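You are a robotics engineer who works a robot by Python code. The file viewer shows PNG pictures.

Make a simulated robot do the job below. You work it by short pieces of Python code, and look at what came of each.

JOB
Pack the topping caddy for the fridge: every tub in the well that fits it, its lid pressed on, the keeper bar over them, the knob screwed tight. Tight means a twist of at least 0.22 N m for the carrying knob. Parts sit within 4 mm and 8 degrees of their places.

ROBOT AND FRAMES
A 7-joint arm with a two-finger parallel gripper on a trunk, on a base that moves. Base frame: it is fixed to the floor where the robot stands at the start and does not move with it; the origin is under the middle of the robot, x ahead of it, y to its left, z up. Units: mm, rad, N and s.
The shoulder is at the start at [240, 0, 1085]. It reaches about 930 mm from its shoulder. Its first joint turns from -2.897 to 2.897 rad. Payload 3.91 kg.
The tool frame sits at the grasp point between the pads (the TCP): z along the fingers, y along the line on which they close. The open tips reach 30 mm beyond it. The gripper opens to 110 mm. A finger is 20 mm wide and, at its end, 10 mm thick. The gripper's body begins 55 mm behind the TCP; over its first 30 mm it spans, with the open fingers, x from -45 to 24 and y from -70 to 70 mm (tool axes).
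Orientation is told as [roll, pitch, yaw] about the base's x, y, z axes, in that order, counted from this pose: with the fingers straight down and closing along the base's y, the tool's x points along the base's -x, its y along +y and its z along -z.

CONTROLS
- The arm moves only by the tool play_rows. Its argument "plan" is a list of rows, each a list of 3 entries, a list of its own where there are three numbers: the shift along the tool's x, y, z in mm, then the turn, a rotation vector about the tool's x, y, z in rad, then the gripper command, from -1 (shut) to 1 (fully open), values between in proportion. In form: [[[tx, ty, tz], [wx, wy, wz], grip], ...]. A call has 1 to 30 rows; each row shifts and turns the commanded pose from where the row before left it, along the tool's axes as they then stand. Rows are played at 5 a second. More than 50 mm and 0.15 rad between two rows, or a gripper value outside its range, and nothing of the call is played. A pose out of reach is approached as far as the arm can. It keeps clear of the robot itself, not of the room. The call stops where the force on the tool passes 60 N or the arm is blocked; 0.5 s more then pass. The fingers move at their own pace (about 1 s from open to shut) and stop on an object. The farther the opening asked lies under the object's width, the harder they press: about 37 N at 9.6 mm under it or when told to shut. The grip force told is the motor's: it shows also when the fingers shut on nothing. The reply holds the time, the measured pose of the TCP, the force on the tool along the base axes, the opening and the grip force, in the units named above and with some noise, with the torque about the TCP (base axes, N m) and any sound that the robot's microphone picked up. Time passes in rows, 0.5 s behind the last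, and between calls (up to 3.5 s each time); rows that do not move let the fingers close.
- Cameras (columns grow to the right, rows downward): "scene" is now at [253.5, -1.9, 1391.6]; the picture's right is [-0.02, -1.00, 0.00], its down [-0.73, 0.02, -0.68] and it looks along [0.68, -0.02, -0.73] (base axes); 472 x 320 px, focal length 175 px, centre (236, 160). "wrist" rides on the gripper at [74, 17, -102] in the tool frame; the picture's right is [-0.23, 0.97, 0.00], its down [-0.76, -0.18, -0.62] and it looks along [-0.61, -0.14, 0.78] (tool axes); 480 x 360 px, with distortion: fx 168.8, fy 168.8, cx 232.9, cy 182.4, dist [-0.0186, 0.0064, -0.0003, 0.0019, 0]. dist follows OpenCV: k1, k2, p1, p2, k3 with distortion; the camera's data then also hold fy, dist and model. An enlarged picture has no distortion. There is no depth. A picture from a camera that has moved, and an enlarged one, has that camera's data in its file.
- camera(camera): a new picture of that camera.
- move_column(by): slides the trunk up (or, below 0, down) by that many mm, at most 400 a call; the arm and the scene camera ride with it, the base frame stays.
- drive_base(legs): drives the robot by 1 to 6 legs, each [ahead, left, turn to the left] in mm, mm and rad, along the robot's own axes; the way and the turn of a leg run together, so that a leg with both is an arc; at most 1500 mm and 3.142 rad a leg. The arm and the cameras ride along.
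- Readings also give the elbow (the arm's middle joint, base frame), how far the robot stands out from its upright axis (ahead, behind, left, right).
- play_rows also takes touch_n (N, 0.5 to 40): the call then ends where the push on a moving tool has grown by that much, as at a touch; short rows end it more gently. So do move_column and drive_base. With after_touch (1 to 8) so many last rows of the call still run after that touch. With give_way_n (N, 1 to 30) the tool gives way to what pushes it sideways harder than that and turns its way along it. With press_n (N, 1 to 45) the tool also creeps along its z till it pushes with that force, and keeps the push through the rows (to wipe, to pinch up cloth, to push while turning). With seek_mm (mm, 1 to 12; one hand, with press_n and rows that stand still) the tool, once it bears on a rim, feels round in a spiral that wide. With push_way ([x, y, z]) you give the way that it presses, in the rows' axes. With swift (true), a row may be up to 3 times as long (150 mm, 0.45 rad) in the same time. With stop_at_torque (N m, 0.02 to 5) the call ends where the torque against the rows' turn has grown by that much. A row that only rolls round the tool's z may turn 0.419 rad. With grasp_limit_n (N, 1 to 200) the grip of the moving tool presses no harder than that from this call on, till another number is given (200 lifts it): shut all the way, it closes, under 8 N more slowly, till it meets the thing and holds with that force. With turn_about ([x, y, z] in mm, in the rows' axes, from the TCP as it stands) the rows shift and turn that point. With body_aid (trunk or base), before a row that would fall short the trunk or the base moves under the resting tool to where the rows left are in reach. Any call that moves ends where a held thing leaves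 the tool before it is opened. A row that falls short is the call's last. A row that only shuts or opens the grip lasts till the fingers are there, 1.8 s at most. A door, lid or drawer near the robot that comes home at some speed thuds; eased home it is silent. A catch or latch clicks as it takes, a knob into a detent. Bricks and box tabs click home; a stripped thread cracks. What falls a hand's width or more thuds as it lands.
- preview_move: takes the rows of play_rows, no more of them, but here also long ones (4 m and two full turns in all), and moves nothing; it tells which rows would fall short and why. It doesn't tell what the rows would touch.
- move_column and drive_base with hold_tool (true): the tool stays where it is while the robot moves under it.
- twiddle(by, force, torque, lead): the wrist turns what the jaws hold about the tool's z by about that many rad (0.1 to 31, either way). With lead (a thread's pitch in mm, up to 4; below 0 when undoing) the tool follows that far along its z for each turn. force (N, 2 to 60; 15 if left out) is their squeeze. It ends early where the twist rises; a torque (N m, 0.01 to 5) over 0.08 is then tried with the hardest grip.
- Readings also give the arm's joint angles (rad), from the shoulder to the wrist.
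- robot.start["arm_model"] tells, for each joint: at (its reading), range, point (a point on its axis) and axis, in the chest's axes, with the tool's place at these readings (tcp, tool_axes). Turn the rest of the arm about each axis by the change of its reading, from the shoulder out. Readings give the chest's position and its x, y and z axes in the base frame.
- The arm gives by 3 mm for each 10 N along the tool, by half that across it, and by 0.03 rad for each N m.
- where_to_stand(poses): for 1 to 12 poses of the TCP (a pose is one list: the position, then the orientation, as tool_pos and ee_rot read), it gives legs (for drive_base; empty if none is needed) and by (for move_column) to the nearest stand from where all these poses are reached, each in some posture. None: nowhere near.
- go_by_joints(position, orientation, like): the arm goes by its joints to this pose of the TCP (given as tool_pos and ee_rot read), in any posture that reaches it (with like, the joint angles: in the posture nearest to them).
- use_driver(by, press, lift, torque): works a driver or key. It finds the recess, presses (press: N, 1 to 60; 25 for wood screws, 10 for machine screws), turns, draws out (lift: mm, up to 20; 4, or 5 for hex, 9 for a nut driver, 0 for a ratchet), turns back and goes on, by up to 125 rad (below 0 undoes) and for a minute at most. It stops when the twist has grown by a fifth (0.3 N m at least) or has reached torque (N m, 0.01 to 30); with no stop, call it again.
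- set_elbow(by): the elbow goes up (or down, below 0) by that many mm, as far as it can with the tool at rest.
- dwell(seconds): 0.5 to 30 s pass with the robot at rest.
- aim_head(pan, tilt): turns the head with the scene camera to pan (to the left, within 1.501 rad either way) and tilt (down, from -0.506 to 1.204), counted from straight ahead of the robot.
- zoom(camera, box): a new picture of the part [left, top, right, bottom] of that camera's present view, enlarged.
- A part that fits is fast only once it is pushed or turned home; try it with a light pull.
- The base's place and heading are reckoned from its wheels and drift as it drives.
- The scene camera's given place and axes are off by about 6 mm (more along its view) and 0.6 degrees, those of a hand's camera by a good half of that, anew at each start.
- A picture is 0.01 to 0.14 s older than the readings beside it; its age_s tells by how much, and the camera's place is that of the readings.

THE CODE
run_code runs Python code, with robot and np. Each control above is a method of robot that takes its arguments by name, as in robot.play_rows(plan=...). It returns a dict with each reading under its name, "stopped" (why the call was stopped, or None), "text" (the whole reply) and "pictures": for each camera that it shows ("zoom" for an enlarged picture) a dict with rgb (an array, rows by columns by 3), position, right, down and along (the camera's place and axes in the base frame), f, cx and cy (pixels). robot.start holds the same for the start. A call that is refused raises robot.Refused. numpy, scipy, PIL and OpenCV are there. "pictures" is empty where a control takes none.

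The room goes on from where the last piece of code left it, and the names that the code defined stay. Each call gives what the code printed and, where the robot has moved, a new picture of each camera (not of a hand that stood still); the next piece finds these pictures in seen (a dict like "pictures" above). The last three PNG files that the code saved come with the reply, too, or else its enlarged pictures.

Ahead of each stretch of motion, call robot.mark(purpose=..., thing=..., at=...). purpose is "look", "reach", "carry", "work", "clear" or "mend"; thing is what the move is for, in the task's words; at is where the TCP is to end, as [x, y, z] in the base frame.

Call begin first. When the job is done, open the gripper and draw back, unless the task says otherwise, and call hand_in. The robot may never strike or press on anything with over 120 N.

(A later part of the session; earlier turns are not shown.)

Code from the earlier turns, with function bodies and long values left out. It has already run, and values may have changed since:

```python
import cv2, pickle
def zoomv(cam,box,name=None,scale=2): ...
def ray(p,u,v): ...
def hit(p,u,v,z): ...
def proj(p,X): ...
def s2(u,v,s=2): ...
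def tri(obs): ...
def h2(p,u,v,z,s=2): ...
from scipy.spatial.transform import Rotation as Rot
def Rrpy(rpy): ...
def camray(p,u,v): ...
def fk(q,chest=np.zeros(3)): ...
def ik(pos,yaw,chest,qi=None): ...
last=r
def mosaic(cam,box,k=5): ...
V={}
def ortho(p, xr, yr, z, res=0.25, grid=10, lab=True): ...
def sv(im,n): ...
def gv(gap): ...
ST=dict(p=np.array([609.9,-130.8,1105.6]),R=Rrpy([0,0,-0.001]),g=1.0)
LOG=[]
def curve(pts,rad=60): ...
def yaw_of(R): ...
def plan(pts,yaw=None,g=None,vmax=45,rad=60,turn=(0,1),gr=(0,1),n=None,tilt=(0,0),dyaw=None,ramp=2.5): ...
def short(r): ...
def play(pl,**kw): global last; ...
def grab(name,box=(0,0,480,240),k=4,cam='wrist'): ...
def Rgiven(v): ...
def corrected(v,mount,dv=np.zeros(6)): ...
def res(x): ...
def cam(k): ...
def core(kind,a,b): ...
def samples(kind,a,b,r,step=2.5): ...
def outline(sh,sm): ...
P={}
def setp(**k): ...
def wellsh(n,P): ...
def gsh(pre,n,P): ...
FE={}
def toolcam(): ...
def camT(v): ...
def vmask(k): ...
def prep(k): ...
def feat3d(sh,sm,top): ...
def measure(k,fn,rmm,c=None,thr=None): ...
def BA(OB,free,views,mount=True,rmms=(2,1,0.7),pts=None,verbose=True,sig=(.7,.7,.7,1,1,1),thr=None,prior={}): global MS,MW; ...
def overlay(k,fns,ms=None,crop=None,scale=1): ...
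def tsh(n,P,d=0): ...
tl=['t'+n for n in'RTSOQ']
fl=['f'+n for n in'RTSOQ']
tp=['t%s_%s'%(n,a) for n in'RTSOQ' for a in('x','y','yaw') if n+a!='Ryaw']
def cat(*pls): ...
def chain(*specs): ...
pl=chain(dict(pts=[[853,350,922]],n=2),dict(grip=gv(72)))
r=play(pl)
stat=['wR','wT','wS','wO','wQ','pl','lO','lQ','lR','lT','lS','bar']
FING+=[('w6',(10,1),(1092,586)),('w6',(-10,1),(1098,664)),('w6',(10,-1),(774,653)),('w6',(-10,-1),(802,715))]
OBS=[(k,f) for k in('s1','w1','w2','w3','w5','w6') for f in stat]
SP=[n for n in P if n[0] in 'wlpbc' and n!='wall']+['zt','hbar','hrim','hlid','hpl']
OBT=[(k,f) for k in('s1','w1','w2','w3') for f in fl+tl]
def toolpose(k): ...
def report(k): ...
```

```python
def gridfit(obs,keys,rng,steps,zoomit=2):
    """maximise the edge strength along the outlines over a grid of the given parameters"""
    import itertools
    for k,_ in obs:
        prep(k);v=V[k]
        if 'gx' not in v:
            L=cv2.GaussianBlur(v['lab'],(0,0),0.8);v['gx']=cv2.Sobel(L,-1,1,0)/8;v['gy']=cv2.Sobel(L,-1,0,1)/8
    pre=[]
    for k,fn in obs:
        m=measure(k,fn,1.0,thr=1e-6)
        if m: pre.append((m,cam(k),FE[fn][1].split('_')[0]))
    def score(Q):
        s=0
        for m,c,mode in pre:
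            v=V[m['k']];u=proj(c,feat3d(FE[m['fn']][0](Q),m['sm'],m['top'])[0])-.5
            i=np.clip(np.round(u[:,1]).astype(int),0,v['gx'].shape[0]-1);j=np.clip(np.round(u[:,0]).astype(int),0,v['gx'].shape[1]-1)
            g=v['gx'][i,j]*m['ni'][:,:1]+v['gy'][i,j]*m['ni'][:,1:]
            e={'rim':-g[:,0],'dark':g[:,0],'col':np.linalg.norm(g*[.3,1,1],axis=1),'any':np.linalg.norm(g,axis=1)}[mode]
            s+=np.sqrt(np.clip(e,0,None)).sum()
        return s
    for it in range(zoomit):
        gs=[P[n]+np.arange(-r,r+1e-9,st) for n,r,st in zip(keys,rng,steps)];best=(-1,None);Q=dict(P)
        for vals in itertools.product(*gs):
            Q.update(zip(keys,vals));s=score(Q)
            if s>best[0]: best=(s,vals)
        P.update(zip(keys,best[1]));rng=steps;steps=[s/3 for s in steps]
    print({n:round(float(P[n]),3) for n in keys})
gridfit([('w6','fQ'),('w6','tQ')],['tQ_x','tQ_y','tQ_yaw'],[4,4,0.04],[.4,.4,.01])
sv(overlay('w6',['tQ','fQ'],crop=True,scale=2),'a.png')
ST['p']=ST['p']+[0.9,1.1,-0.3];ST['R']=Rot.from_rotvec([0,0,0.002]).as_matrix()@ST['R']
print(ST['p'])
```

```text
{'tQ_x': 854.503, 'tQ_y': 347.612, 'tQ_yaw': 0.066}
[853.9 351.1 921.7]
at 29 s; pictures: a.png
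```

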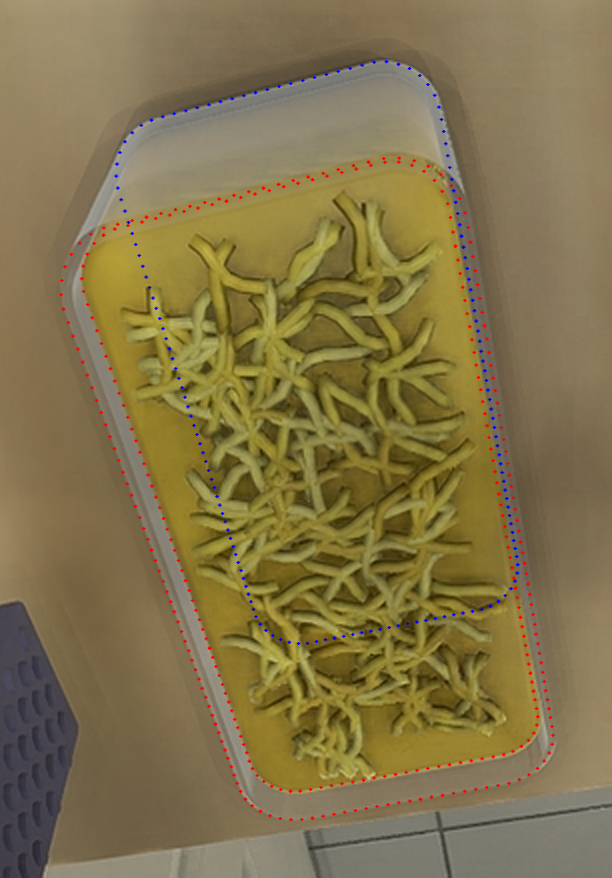

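```python
x,y,yw=P['tQ_x'],P['tQ_y'],P['tQ_yaw']+np.pi/2
zg=892.
robot.mark(purpose='reach',thing='rectangular tub',at=[x,y,zg])
r=play(plan([[x,y,914],[x,y,zg]],yaw=yw,n=3,rad=5),touch_n=6)
if not r['stopped'] and abs(r['tool_pos'][2]-zg)<2.5:
    r=play(chain(dict(grip=-1)),grasp_limit_n=15)
sv(grab('w7',box=(120,40,480,240))['rgb'],'a.png')
```

```text
t 30.9 pos [854.4, 347.3, 892.3] rot [-0.001, 0.001, 1.636] F [0.0, -0.7, 0.3] M [-0.02, 0.0, 0.03] gap 72.0 gf 0.1 stop None
   joint angles: [0.284, 1.649, -1.625, 1.501, 1.653, -1.524, -0.424]
   joints allow a turn about the tool's z of: [3.665, -2.443]
   cmd [854.5 347.6 892. ] 1.637 rows 3
t 33.1 pos [854.4, 347.3, 892.4] rot [-0.002, 0.001, 1.636] F [0.1, 0.9, 0.0] M [-0.03, 0.0, 0.01] gap 43.7 gf 12.4 stop None
   mean force: [-0.11, 0.1, 0.04]
   joint angles: [0.286, 1.649, -1.625, 1.501, 1.653, -1.524, -0.424]
   joints allow a turn about the tool's z of: [3.665, -2.443]
   cmd [854.5 347.6 892. ] 1.637 rows 1
at 33 s; pictures: scene, wrist, a.png
```

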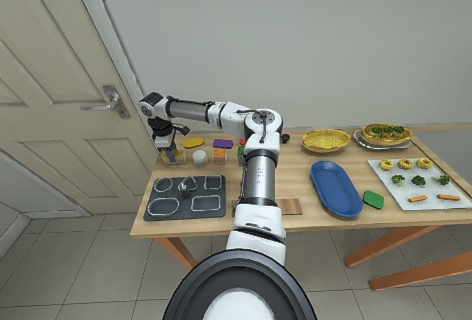

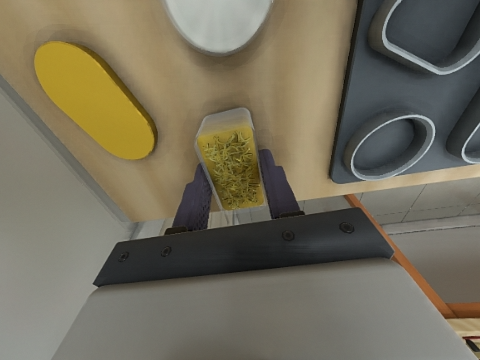

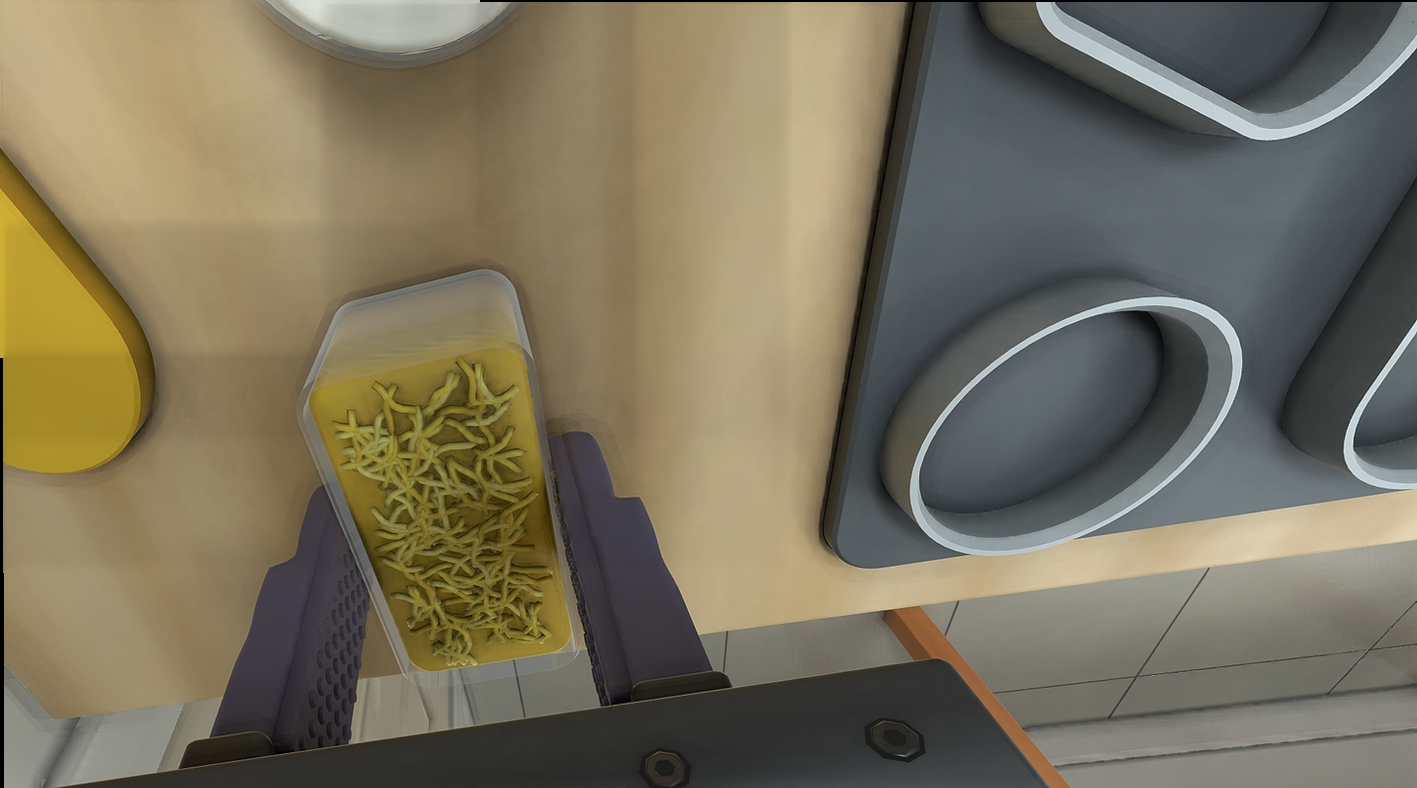

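```python
def fitview(k,feats=None,verbose=False,rmms=(3,2,1,.5)):
    BA([(k,f) for f in (feats or stat)],[],[k],mount=False,rmms=rmms,sig=(1.5,1.5,1.5,3,3,3),verbose=verbose);report(k)
def inhand(k,x,y,yaw):
    p,R=toolpose(k);yt=yaw_of(R);d=Rot.from_rotvec([0,0,-yt]).apply([x-p[0],y-p[1],0])
    print('in hand: offset',d[:2].round(2),'yaw',round(yaw-yt,4));return d,yaw-yt
def target(off,x,y,yaw):
    yt=yaw-off[1];d=Rot.from_rotvec([0,0,yt]).apply(off[0]);return x-d[0],y-d[1],yt
fitview('w7')
gridfit([('w7','fQ'),('w7','tQ')],['tQ_x','tQ_y','tQ_yaw'],[2,2,0.02],[.4,.4,.01])
off=inhand('w7',P['tQ_x'],P['tQ_y'],P['tQ_yaw'])
sv(overlay('w7',['tQ','fQ'],crop=True,scale=2),'b.png')
x,y,yw=target(off,P['wQ_x'],P['wQ_y'],P['cyaw']);print(x,y,yw)
robot.mark(purpose='carry',thing='rectangular tub',at=[x,y,898.5])
pl=plan([[ST['p'][0],ST['p'][1],988],[x,y,988],[x,y,922]],yaw=yw,vmax=40,rad=[60,50],turn=(.2,.8))
print(robot.preview_move(plan=pl[0])['text'])
r=play(pl)
sv(grab('w8')['rgb'],'a.png')
```

```text
w7 vision-cmd [-0.  -0.2  0.3] [-1.2 -2.5 -1.3] read-cmd [-0.1 -0.3  0.4] [-0.9 -2.1 -1.3]
{'tQ_x': 854.503, 'tQ_y': 347.745, 'tQ_yaw': 0.066}
in hand: offset [ 0.3  -0.03] yaw -1.5695
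639.9646341372832 194.21762233722515 1.6082641153221506
every row is in reach
t 35.9 pos [639.4, 193.8, 921.7] rot [0.001, -0.001, 1.609] F [-0.4, -0.8, -1.4] M [0.01, -0.01, 0.0] gap 43.7 gf 12.4 stop None
   joint angles: [0.892, 1.707, -1.491, 2.426, 1.719, -1.52, -0.073]
   joints allow a turn about the tool's z of: [3.142, -2.967]
   cmd [640.  194.2 922. ] 1.608 rows 12
at 36 s; pictures: scene, wrist, b.png, a.png
```

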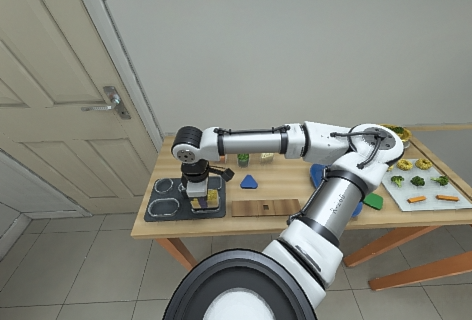

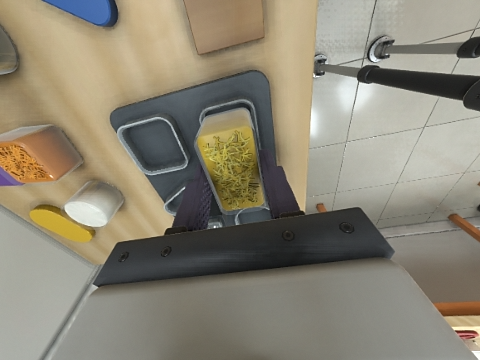

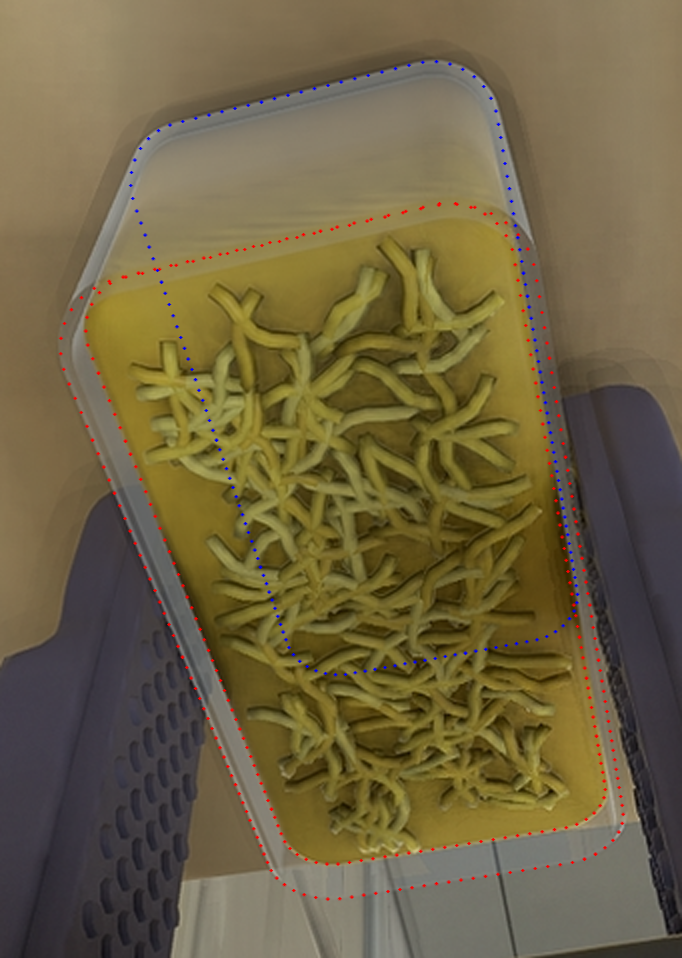

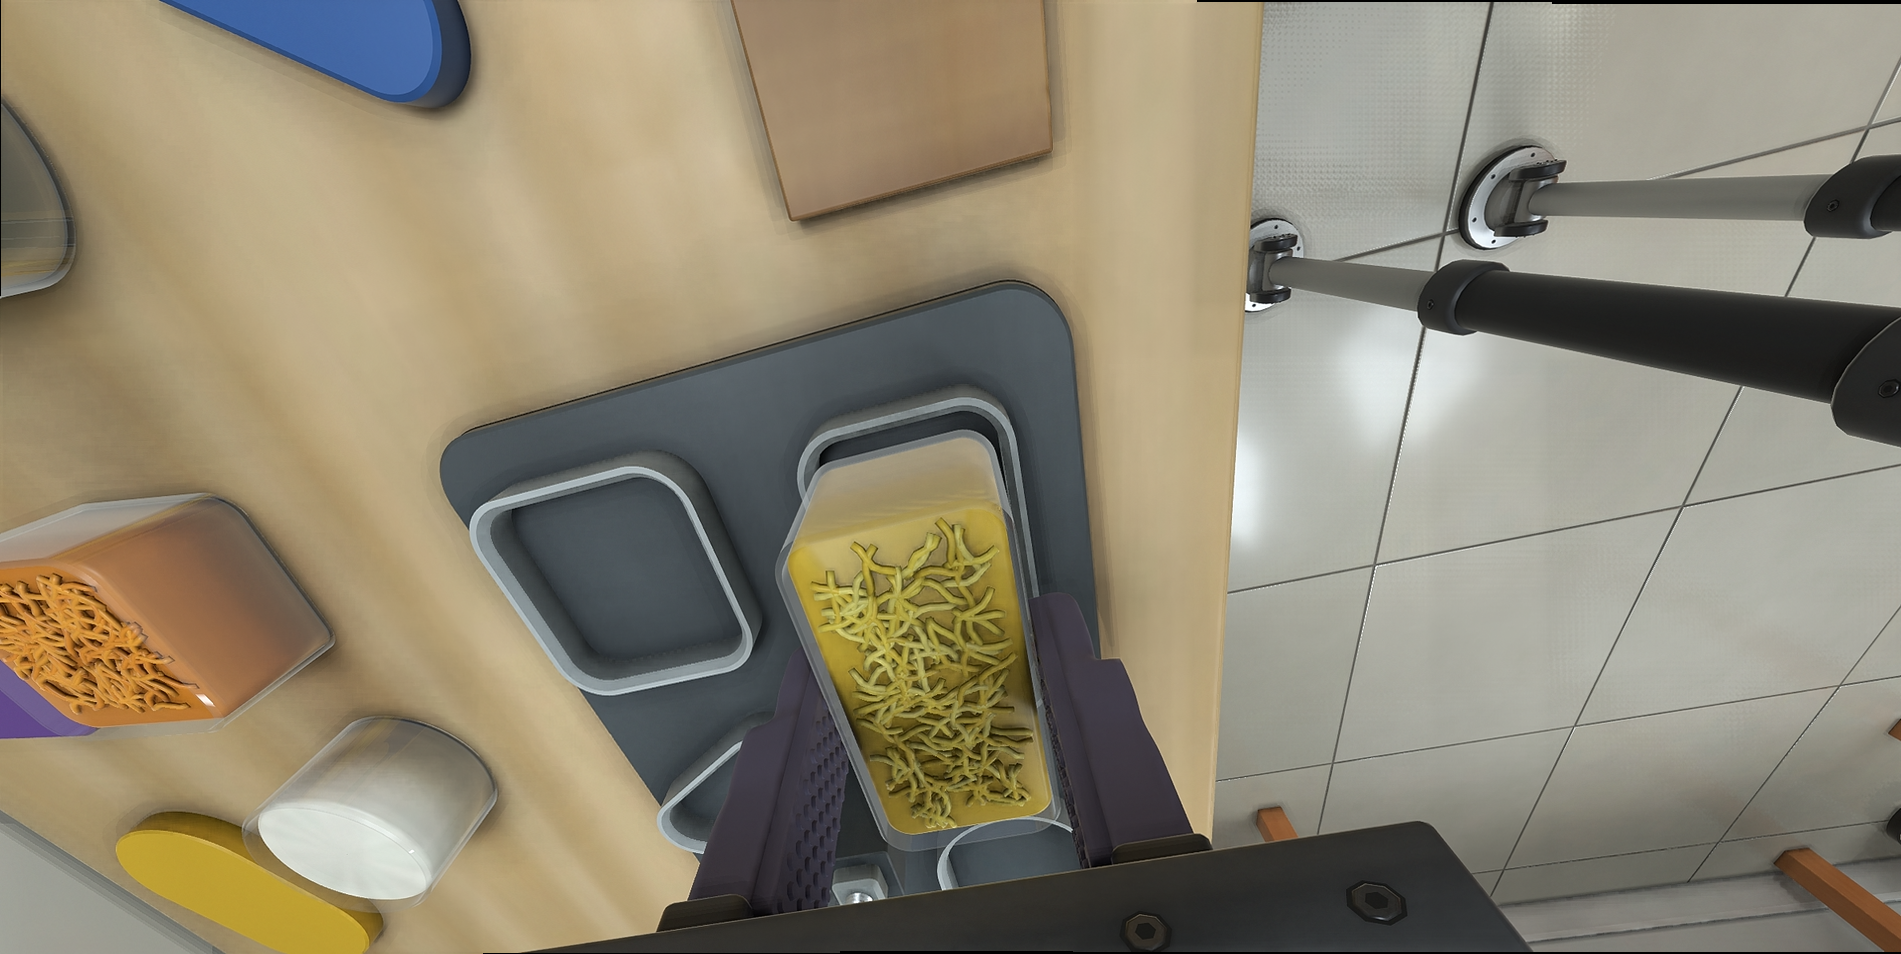

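```python
def heldmask(k,sh):
    sm=samples(*sh[:4]);c=cam(k)
    u=np.vstack([proj(c,feat3d(sh[:3]+(sh[3]+2,)+sh[4:],sm,np.full(len(sm),t_))[0]) for t_ in(True,False)])
    V[k]['hide']=[cv2.convexHull(u.astype(np.int32))[:,0]]
def sethand(k,pre,n,off,dz):
    p,R=toolpose(k);yt=yaw_of(R);d=Rot.from_rotvec([0,0,yt]).apply(off[0])
    P.update(h_x=p[0]+d[0],h_y=p[1]+d[1],h_yaw=yt+off[1],h_z=p[2]-dz)
    if pre=='t':
        def hs(P,d=0):
            s=gsh('w',n,P);return s[:3]+(s[3]-P['tr']-d,P['h_x'],P['h_y'],P['h_yaw'])
        FE['h']=(lambda P:hs(P)+(P['h_z']+P['htub'],P['h_z']),'any');FE['hf']=(lambda P:hs(P,P['wall'])+(P['h_z']+P['hfill'],None),'col_back')
    else:
        FE['h']=(lambda P:gsh('l',n,P)+(P['h_x'],P['h_y'],P['h_yaw'],P['h_z']+P['hlid'],P['h_z']),'col')
dz=892.3-P['zt']
sethand('w8','t','Q',off,dz);heldmask('w8',FE['h'][0](P))
fitview('w8',verbose=True)
sethand('w8','t','Q',off,dz)
print(P['h_x']-P['wQ_x'],P['h_y']-P['wQ_y'],P['h_yaw']-P['cyaw'])
sv(overlay('w8',['h','hf','wQ','wS'],crop=True,scale=2),'a.png')
```

```text
w8 [ 0.8  -0.   -0.08  1.83 -0.58  0.64]
w8/wT:12,0.2 w8/wS:84,0.2 w8/wQ:39,0.6 w8/pl:148,0.5 w8/lO:57,0.3 w8/lQ:24,0.6 w8/lT:20,1.3 w8/bar:20,1.3
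w8 vision-cmd [ 0.7 -0.3  0.2] [ 0.7 -0.1 -1.1] read-cmd [-0.6 -0.4 -0.3] [1.  1.  0.7]
0.7318233570889561 -0.2858579813336348 -0.0010695074863629542
at 36 s; pictures: a.png
```

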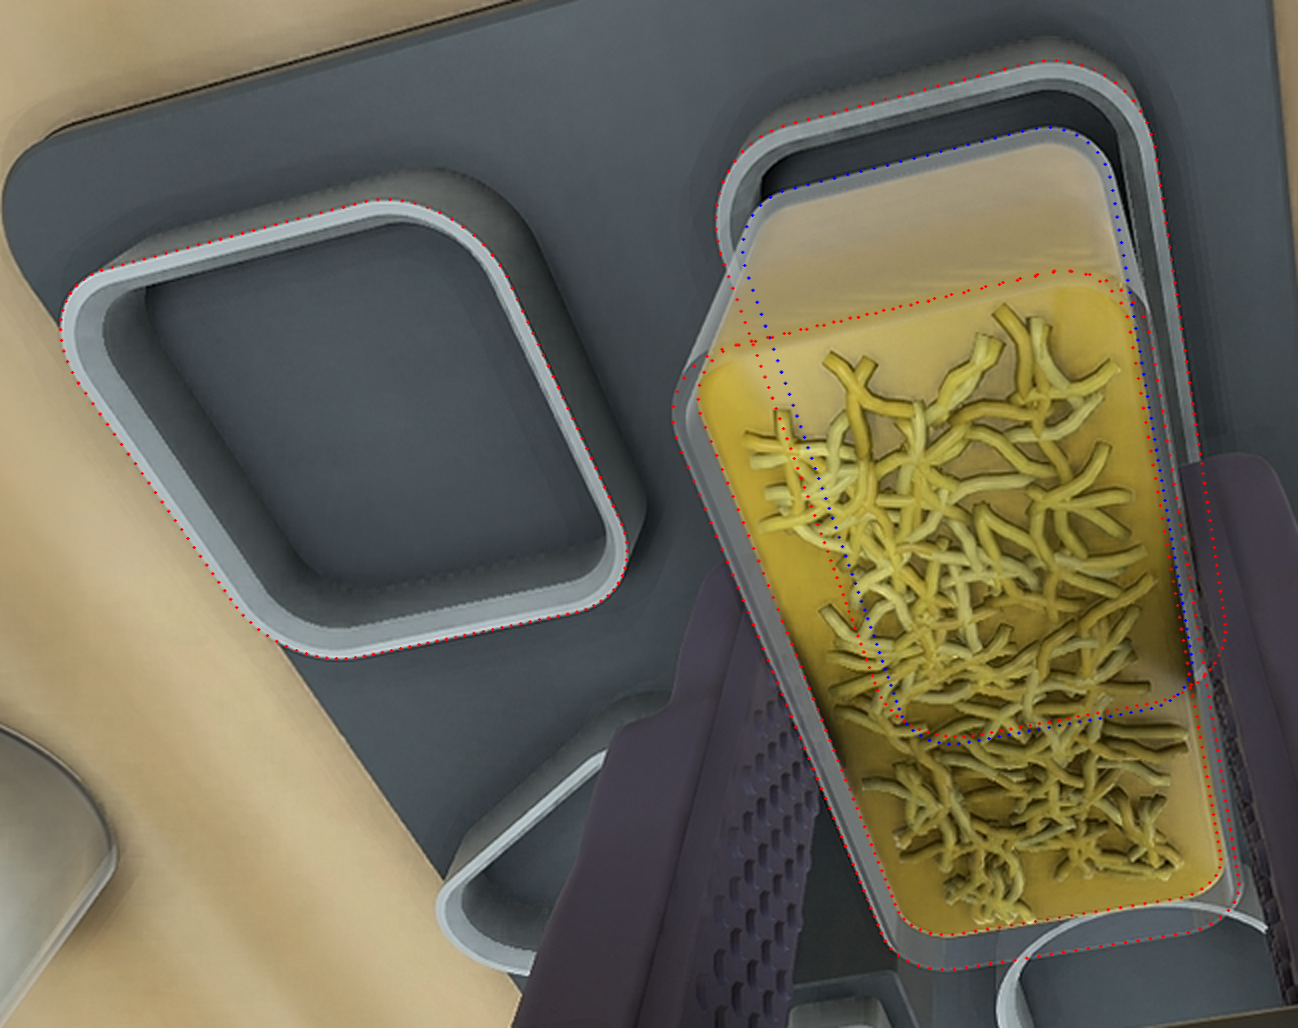

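```python
x,y=ST['p'][:2]+[-0.6,0.3]
r=play(plan([[x,y,915],[x,y,897]],n=4,rad=3),touch_n=4)
sv(grab('w9',box=(120,40,360,240))['rgb'],'a.png')
```

```text
t 37.4 pos [636.4, 195.1, 910.7] rot [0.001, -0.001, 1.609] F [-0.2, 0.3, -1.4] M [0.01, -0.04, -0.01] gap 43.7 gf 12.0 stop stopped in row 3: the force on the tool changed by as much as was asked; the commanded pose now lies on the row's line, as far along as the tool got
   joint angles: [0.888, 1.689, -1.525, 2.435, 1.681, -1.508, -0.065]
   joints allow a turn about the tool's z of: [3.142, -2.967]
   stopped in row 3: the force on the tool changed by as much as was asked; the commanded pose now lies on the row's line, as far along as the tool got
   cmd [639.4 194.5 897. ] 1.608 rows 4
at 37 s; pictures: scene, wrist, a.png
```

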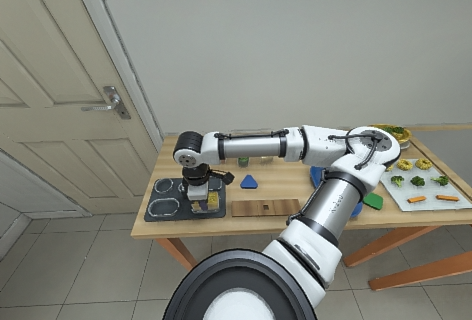

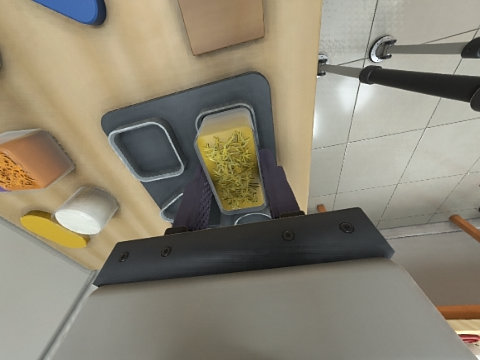

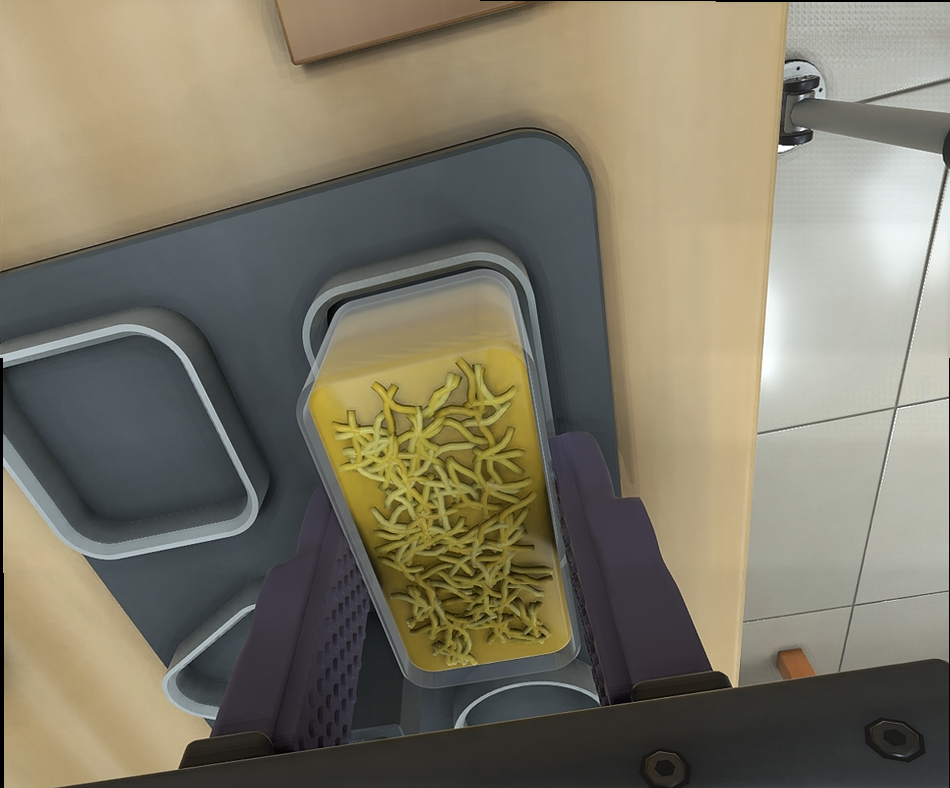

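```python
print(last['text'])
V['w9']['cmd']=(np.array([639.4,194.5,910.7]),ST['R'])
sethand('w9','t','Q',off,dz);heldmask('w9',FE['h'][0](P))
fitview('w9',verbose=True)
sethand('w9','t','Q',off,dz)
print(P['h_x']-P['wQ_x'],P['h_y']-P['wQ_y'],P['h_yaw']-P['cyaw'],P['h_z'])
sv(overlay('w9',['h','hf','wQ','wS','bar']),'a.png')
for L in LOG:
    r=L['r'];p,R,_=fk(np.array(r['joint angles']));Rc=np.array(r['chest axes']).T
    print(L['cmd'].round(1),r['tool_pos'],'fk',(Rc@p+[240,90,1085]).round(1),r['chest position'],r['trunk travel left (down, up)'])
```

```text
time: 37.4
tool_pos: [636.4, 195.1, 910.7]
ee_rot: [0.001, -0.001, 1.609]
ft_force: [-0.2, 0.3, -1.4]
ft_torque: [0.01, -0.04, -0.01]
finger_gap: 43.7
grip_force: 12.0
joint angles: [0.888, 1.689, -1.525, 2.435, 1.681, -1.508, -0.065]
elbow: [591.6, -165.8, 1135.5]
joints allow a turn about the tool's z of: [3.142, -2.967]
trunk travel left (down, up): [-604.0, 79.0]
robot x, y, heading: [96.3, 90.0, -0.005]
stands out: [594.0, 340.0, 340.0, 340.0]
chest position: [239.3, 90.7, 1089.1]
chest axes: [[1.0, 0.0003, -0.0001], [-0.0003, 1.0, 0.0], [0.0001, 0.0, 1.0]]
head pan, tilt: [-0.023, 0.824]
stopped in row 3: the force on the tool changed by as much as was asked; the commanded pose now lies on the row's line, as far along as the tool got

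w9 [ 0.04  0.17 -0.37  2.79  0.55 -1.11]
w9/wT:14,0.2 w9/wS:65,0.2 w9/wQ:30,0.6 w9/pl:112,0.3 w9/bar:5,1.6
w9 vision-cmd [-0.5 -0.6 -1.3] [ 2.9 -2.  -0.3] read-cmd [-3.   0.6  0. ] [1.  1.  0.7]
-1.0726758872218625 -0.273837728708088 -0.0003382438946189295 855.5851891351891
[ 695.   80. 1060.] [694.9, 81.4, 1058.9] fk [ 695.7   80.8 1061.8] [239.5, 90.3, 1083.9] [-600.0, 82.0]
[ 833.  318. 1000.] [833.7, 319.7, 1000.1] fk [833.  319.  999.7] [239.3, 90.6, 1085.4] [-600.0, 82.0]
[856.6 349.4 891.1] [851.6, 354.0, 913.6] fk [854.9 353.5 915.4] [235.5, 89.2, 1083.2] [-600.0, 82.0]
[856.6 349.4 912. ] [856.7, 350.5, 914.8] fk [857.4 350.  917.7] [239.4, 88.7, 1082.5] [-600.0, 82.0]
[853. 350. 922.] [853.1, 351.7, 921.3] fk [852.8 351.4 921.5] [239.7, 90.1, 1084.2] [-600.0, 82.0]
[854.5 347.6 892. ] [854.4, 347.3, 892.3] fk [853.2 347.7 891.6] [239.8, 90.1, 1084.2] [-600.0, 82.0]
[854.5 347.6 892. ] [854.4, 347.3, 892.4] fk [853.7 346.7 891.6] [239.7, 90.1, 1084.2] [-600.0, 82.0]
[640.  194.2 922. ] [639.4, 193.8, 921.7] fk [638.7 193.2 918.5] [239.3, 90.7, 1089.1] [-600.0, 82.0]
[639.4 194.5 897. ] [636.4, 195.1, 910.7] fk [636.8 194.3 906.2] [239.3, 90.7, 1089.1] [-604.0, 79.0]
at 37 s; pictures: a.png
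```

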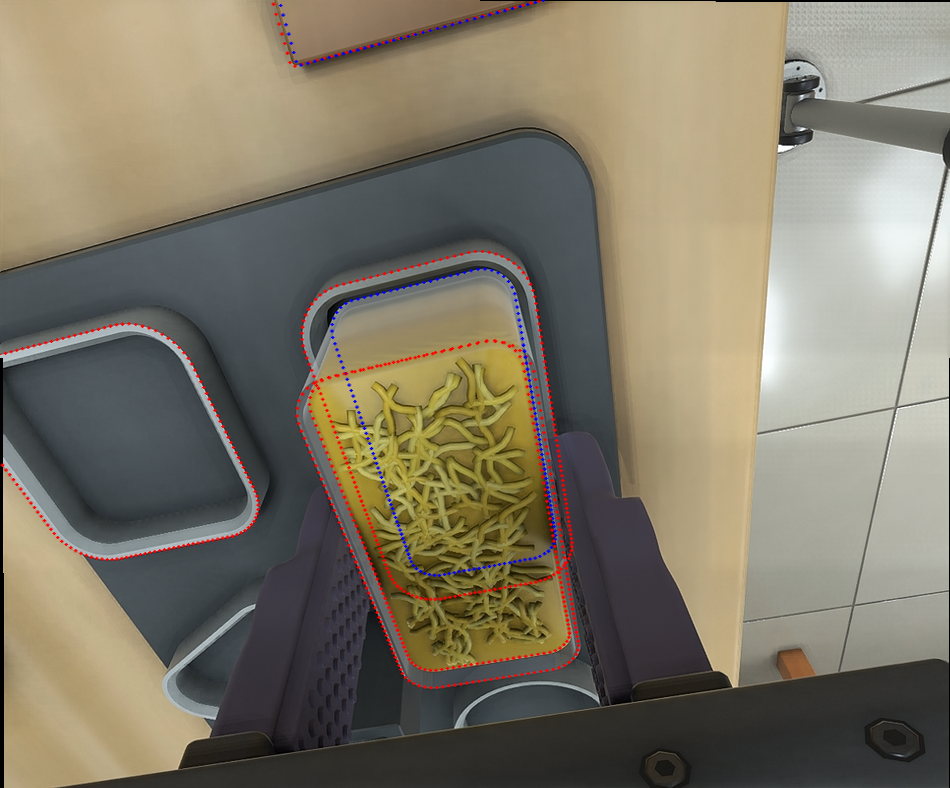

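```python
def play(pl,**kw):
    global last
    rows,p,R,g=pl;p0,R0_=ST['p'].copy(),ST['R'].copy()
    r=robot.play_rows(plan=rows,**kw);last=r
    if r['stopped']:
        pts=[p0];Rs=[R0_]
        for t_,w_,_ in rows:
            for j in range(20): pts.append(pts[-1]+Rs[-1]@np.array(t_)/20)
            Rs.append(Rs[-1]@Rot.from_rotvec(w_).as_matrix())
        pts=np.array(pts);j=np.linalg.norm(pts-r['tool_pos'],axis=1).argmin();ST.update(p=pts[j],R=Rs[min(len(Rs)-1,int(round(j/20)))],g=g)
    else: ST.update(p=p,R=R,g=g)
    LOG.append(dict(cmd=ST['p'].copy(),R=ST['R'].copy(),r={k:v for k,v in r.items() if k!='pictures'}))
    short(r);print('   cmd',ST['p'].round(1),round(yaw_of(ST['R']),3),'rows',len(rows),'trunk',r['trunk travel left (down, up)'])
    return r
def short(r):
    print('t',r['time'],'pos',r['tool_pos'],'rot',r['ee_rot'],'F',r['ft_force'],'M',r['ft_torque'],'gap',r['finger_gap'],'gf',r['grip_force'])
    for l in r['text'].split('\n'):
        if not any(l.startswith(k) for k in('time','tool_pos','ee_rot','ft_force:','ft_torque','finger_gap','grip_force','elbow','trunk','robot x','stands','chest','head','joints allow')): print('  ',l)
ST['p']=np.array([639.4,194.5,910.])
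r=play(plan([[640.3,194.7,907],[640.3,194.7,896.5]],n=3,rad=1),touch_n=7)
sv(grab('w10',box=(120,40,360,240))['rgb'],'a.png')
sethand('w10','t','Q',off,dz);heldmask('w10',FE['h'][0](P))
fitview('w10',verbose=True)
sethand('w10','t','Q',off,dz)
print(P['h_x']-P['wQ_x'],P['h_y']-P['wQ_y'],P['h_yaw']-P['cyaw'],P['h_z'])
sv(overlay('w10',['h','hf','wQ','wS','bar']),'a.png')
```

```text
t 38.8 pos [639.1, 193.4, 900.9] rot [-0.002, -0.002, 1.608] F [1.0, -1.1, 1.9] M [0.04, -0.02, -0.04] gap 43.7 gf 12.2
   joint angles: [0.888, 1.676, -1.553, 2.433, 1.651, -1.501, -0.065]
   stopped in row 3: the force on the tool changed by as much as was asked; the commanded pose now lies on the row's line, as far along as the tool got
   cmd [640.3 194.7 900.7] 1.608 rows 3 trunk [-604.0, 79.0]

w10 [ 1.74 -0.97  0.37  0.84 -1.   -1.13]
w10/wT:11,0.0 w10/wS:56,0.0 w10/wQ:18,0.4 w10/pl:104,0.1 w10/bar:4,1.7
w10 vision-cmd [-0.4 -1.4 -0.9] [ 1.8 -2.5 -1.3] read-cmd [-1.2 -1.3  0.2] [ 2.1 -1.9 -0.3]
-0.058195365326355386 -0.9369764025226175 -0.0012862390708514929 846.0372235864006
at 39 s; pictures: scene, wrist, a.png
```

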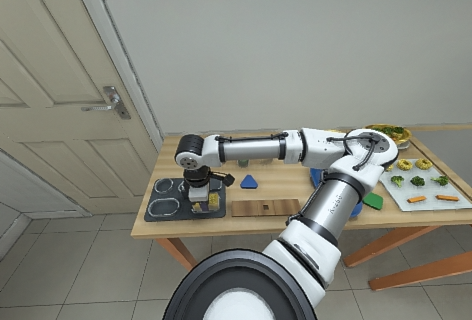

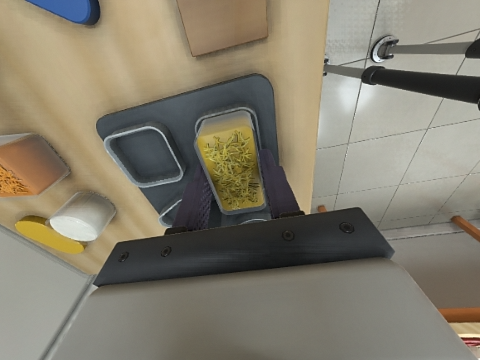

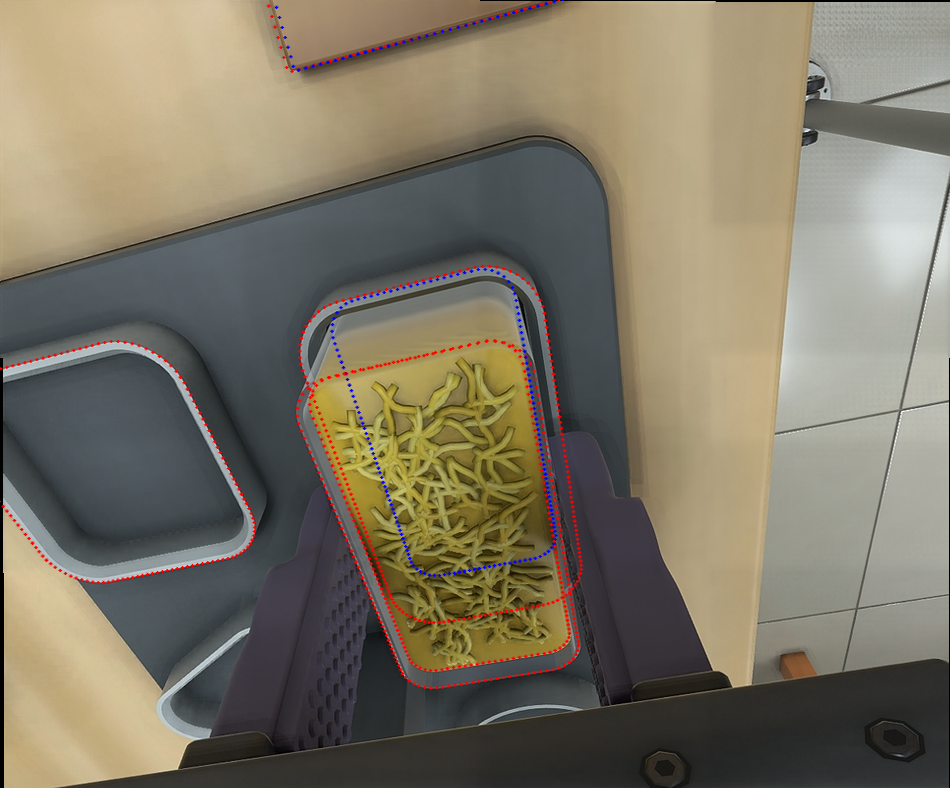

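```python
ST['p']=ST['p']+[-0.2,-0.7,-0.3]
x0,y0=ST['p'][:2]
robot.mark(purpose='clear',thing='rectangular tub',at=[x0,y0,935])
r=play(chain(dict(grip=gv(76))))
x,y=P['tR_x'],P['tR_y']
robot.mark(purpose='reach',thing='round tub',at=[x,y,892])
pl=plan([[x0,y0,965],[x,y,965],[x,y,923]],vmax=42,rad=[40,40])
print(robot.preview_move(plan=pl[0])['text'])
r=play(pl)
sv(grab('w11')['rgb'],'a.png')
fitview('w11',['wR','wT','wS','pl','lO','lQ'],verbose=True)
gridfit([('w11','fR'),('w11','tR')],['tR_x','tR_y'],[3,3],[.3,.3])
sv(overlay('w11',['tR','fR'],crop=True,scale=2),'b.png')
```

```text
t 39.5 pos [639.0, 193.4, 900.9] rot [0.0, -0.002, 1.608] F [0.5, -0.4, -0.2] M [-0.04, -0.03, 0.0] gap 75.7 gf 0.0
   mean force: [0.04, -0.36, -0.16]
   joint angles: [0.888, 1.676, -1.553, 2.433, 1.651, -1.501, -0.065]
   cmd [640.1 194.  900.4] 1.608 rows 1 trunk [-604.0, 79.0]
every row is in reach
t 41.7 pos [844.0, 241.1, 922.5] rot [0.0, -0.002, 1.609] F [0.0, -0.1, -0.8] M [0.02, -0.01, 0.0] gap 75.7 gf 0.1
   joint angles: [0.565, 1.684, -1.56, 1.698, 1.686, -1.566, -0.475]
   cmd [845.9 240.6 923. ] 1.608 rows 9 trunk [-604.0, 79.0]

w11 [-1.34  0.41  0.63  0.81 -1.56  0.15]
w11/wR:17,0.2 w11/wT:75,0.0 w11/wS:61,0.3 w11/pl:76,1.3 w11/lO:45,0.2 w11/lQ:83,0.3
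w11 vision-cmd [ 0.2 -0.6 -0.7] [ 1.2 -0.7 -0.4] read-cmd [-1.9  0.5 -0.5] [2.  0.1 0.7]
{'tR_x': 845.57, 'tR_y': 240.423}
at 42 s; pictures: scene, wrist, a.png, b.png
```

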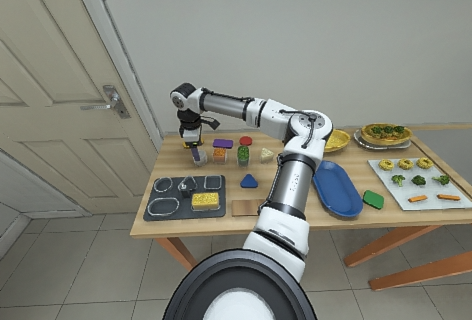

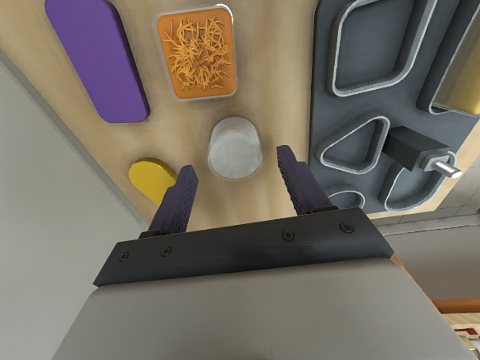

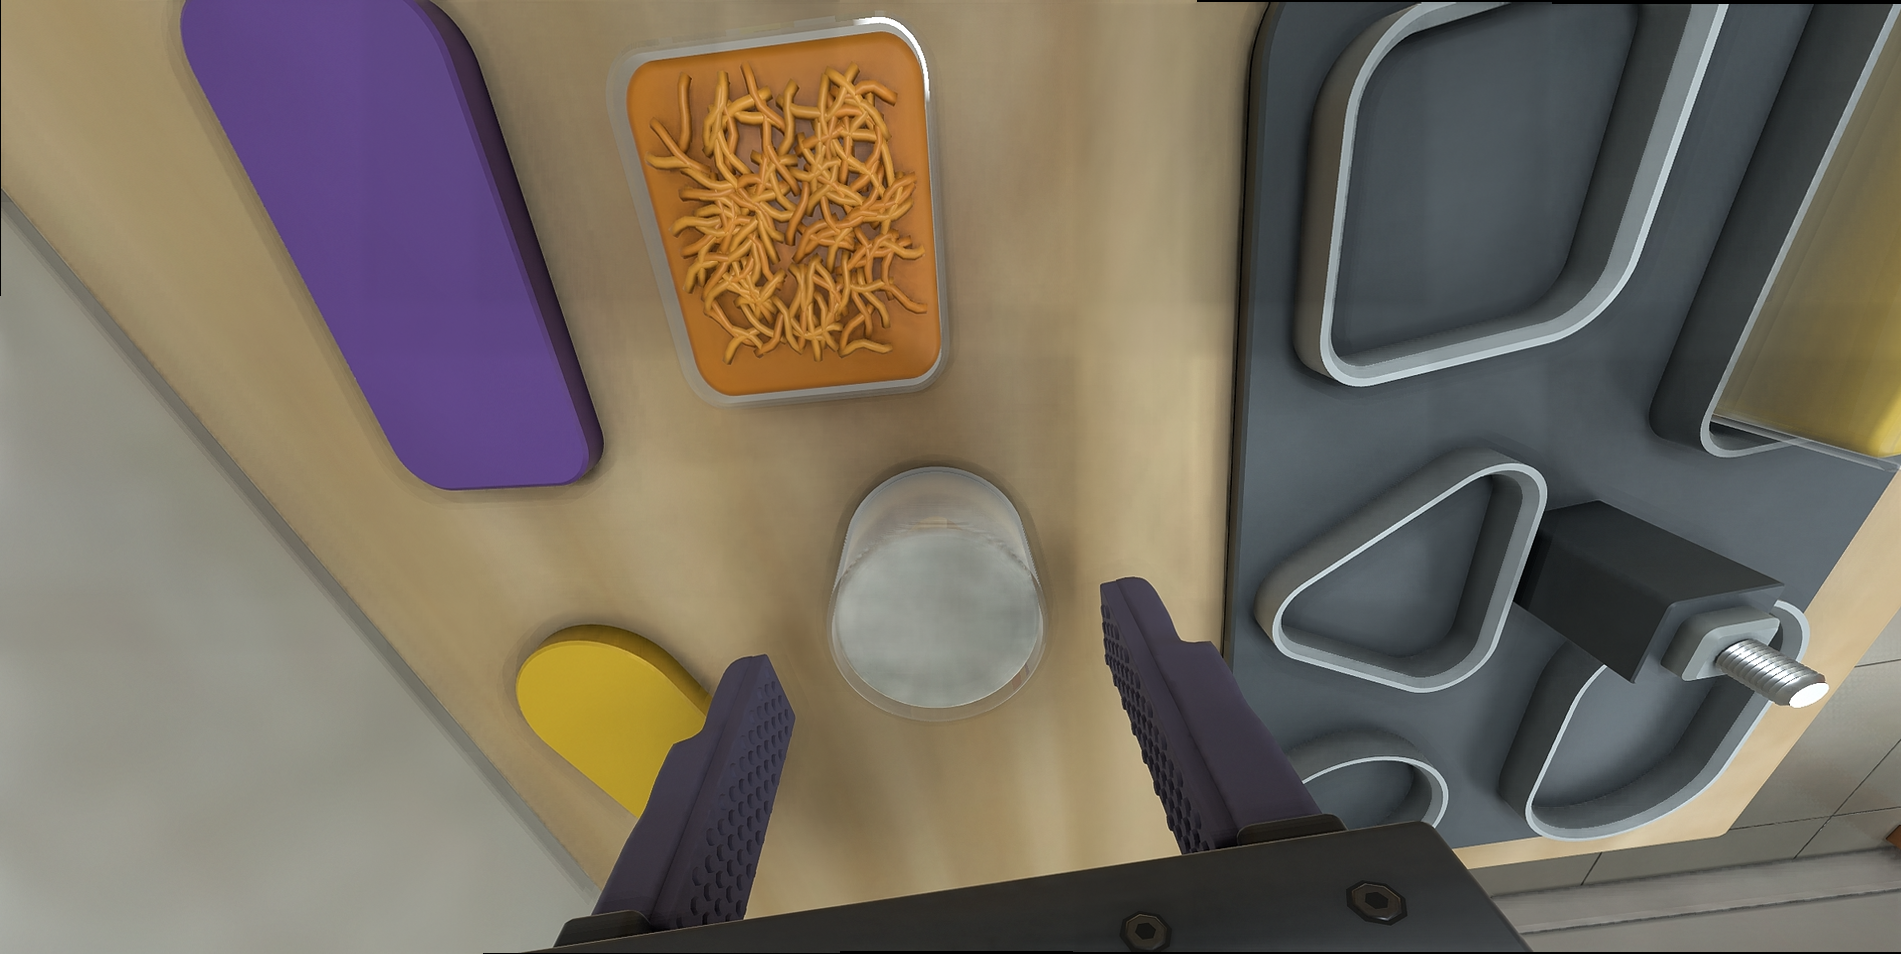

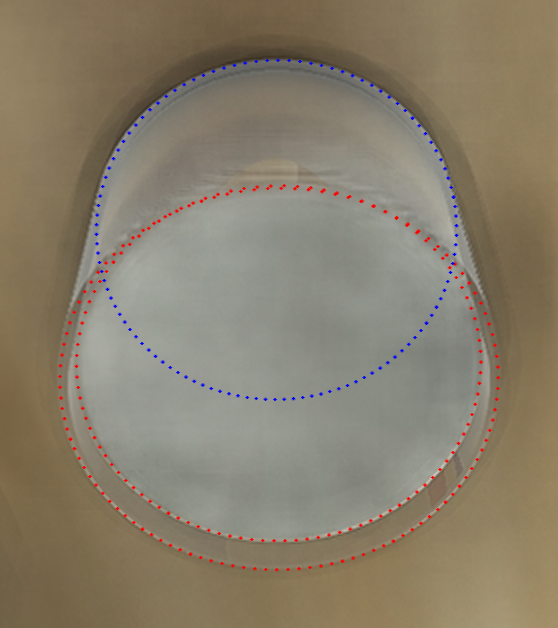

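```python
def sync(k,w=0.7):
    p,R=toolpose(k);d=p-ST['p'];ST['p']=ST['p']+w*d
def grasp_tub(n,yw,name,k,zg=892.,lim=15):
    x,y=P['t%s_x'%n],P['t%s_y'%n]
    robot.mark(purpose='reach',thing=name,at=[x,y,zg])
    r=play(plan([[x,y,916],[x,y,zg]],yaw=yw,n=3,rad=4,turn=(0,.4)),touch_n=6)
    assert not r['stopped'] and abs(r['tool_pos'][2]-zg)<2.5
    r=play(chain(dict(grip=-1)),grasp_limit_n=lim)
    grab(k)
    sethand(k,'t',n,(np.zeros(3),P['t%s_yaw'%n]-yw),zg-P['zt']);heldmask(k,FE['h'][0](P))
    fitview(k,rmms=(2,1,.5))
    V[k]['hide']=[]
    keys=['t%s_x'%n,'t%s_y'%n]+([] if n=='R' else ['t%s_yaw'%n])
    gridfit([(k,'f'+n),(k,'t'+n)],keys,[2.4,2.4,0.04][:len(keys)],[.3,.3,.01][:len(keys)])
    sv(overlay(k,['t'+n,'f'+n],crop=True,scale=2),'b.png')
    return inhand(k,P['t%s_x'%n],P['t%s_y'%n],P['t%s_yaw'%n]),toolpose(k)[0][2]-P['zt']
def hovercheck(k,n,off,dz,pre='t',tgt=None):
    grab(k)
    sethand(k,pre,n,off,dz);heldmask(k,FE['h'][0](P))
    fitview(k,verbose=True,rmms=(2,1,.5))
    sethand(k,pre,n,off,dz)
    tgt=tgt or (P['w%s_x'%n],P['w%s_y'%n],P['cyaw'])
    e=np.array([P['h_x']-tgt[0],P['h_y']-tgt[1],P['h_yaw']-tgt[2]]);print('error to place',e.round(3),'bottom z',round(P['h_z'],1))
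    sv(overlay(k,(['h','hf'] if pre=='t' else ['h','c'+n])+['w'+n],crop=True,scale=2),'c.png');sv(V[k]['rgb'],'a.png')
    return e
sync('w11')
yw=yaw_of(ST['R'])
off,dz=grasp_tub('R',yw,'round tub','w12')
assert 50<last['finger_gap']<56
x,y,_=target(off,P['wR_x'],P['wR_y'],yw+off[1])
robot.mark(purpose='carry',thing='round tub',at=[x,y,900])
pl=plan([[ST['p'][0],ST['p'][1],950],[x,y,950],[x,y,920]],vmax=36,rad=[40,30])
print(robot.preview_move(plan=pl[0])['text'])
r=play(pl)
e=hovercheck('w13','R',off,dz)
```

```text
t 43.3 pos [843.7, 240.5, 892.0] rot [-0.001, -0.002, 1.608] F [0.2, 0.3, -0.4] M [0.01, 0.0, 0.01] gap 75.7 gf 0.0
   joint angles: [0.567, 1.639, -1.597, 1.712, 1.634, -1.534, -0.466]
   cmd [845.6 240.4 892. ] 1.608 rows 3 trunk [-599.0, 83.0]
t 45.1 pos [843.7, 240.6, 892.1] rot [-0.001, -0.002, 1.608] F [0.1, -0.8, -0.3] M [-0.02, 0.02, -0.02] gap 53.3 gf 13.4
   mean force: [-0.11, -0.03, 0.27]
   joint angles: [0.567, 1.639, -1.597, 1.712, 1.634, -1.534, -0.464]
   cmd [845.6 240.4 892. ] 1.608 rows 1 trunk [-599.0, 83.0]
w12 vision-cmd [-0.8 -0.1  0.1] [ 1.6 -2.2 -0.1] read-cmd [-1.9  0.2  0.1] [ 2.  -0.9 -0.3]
{'tR_x': 844.57, 'tR_y': 240.323}
in hand: offset [-0.04  0.18] yaw -1.6082
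every row is in reach
t 47.4 pos [716.6, 358.6, 920.0] rot [-0.001, -0.002, 1.608] F [-0.2, -0.5, 0.1] M [0.03, -0.02, 0.0] gap 53.3 gf 13.4
   joint angles: [0.361, 1.714, -1.557, 1.944, 1.709, -1.531, -0.026]
   cmd [718.6 357.5 920. ] 1.608 rows 9 trunk [-599.0, 83.0]

w13 [ 0.76  0.03  0.53  0.23  0.6  -0.5 ]
w13/wR:36,0.2 w13/wT:60,0.2 w13/wO:106,0.1 w13/pl:122,0.3 w13/lO:44,0.2
w13 vision-cmd [-0.1  0.3 -1. ] [ 1.9 -1.6 -0.1] read-cmd [-2.   1.1  0. ] [ 2.  -0.9 -0.3]
error to place [-0.116  0.325 -0.039] bottom z 865.4
at 47 s; pictures: scene, wrist, b.png, c.png, a.png
```

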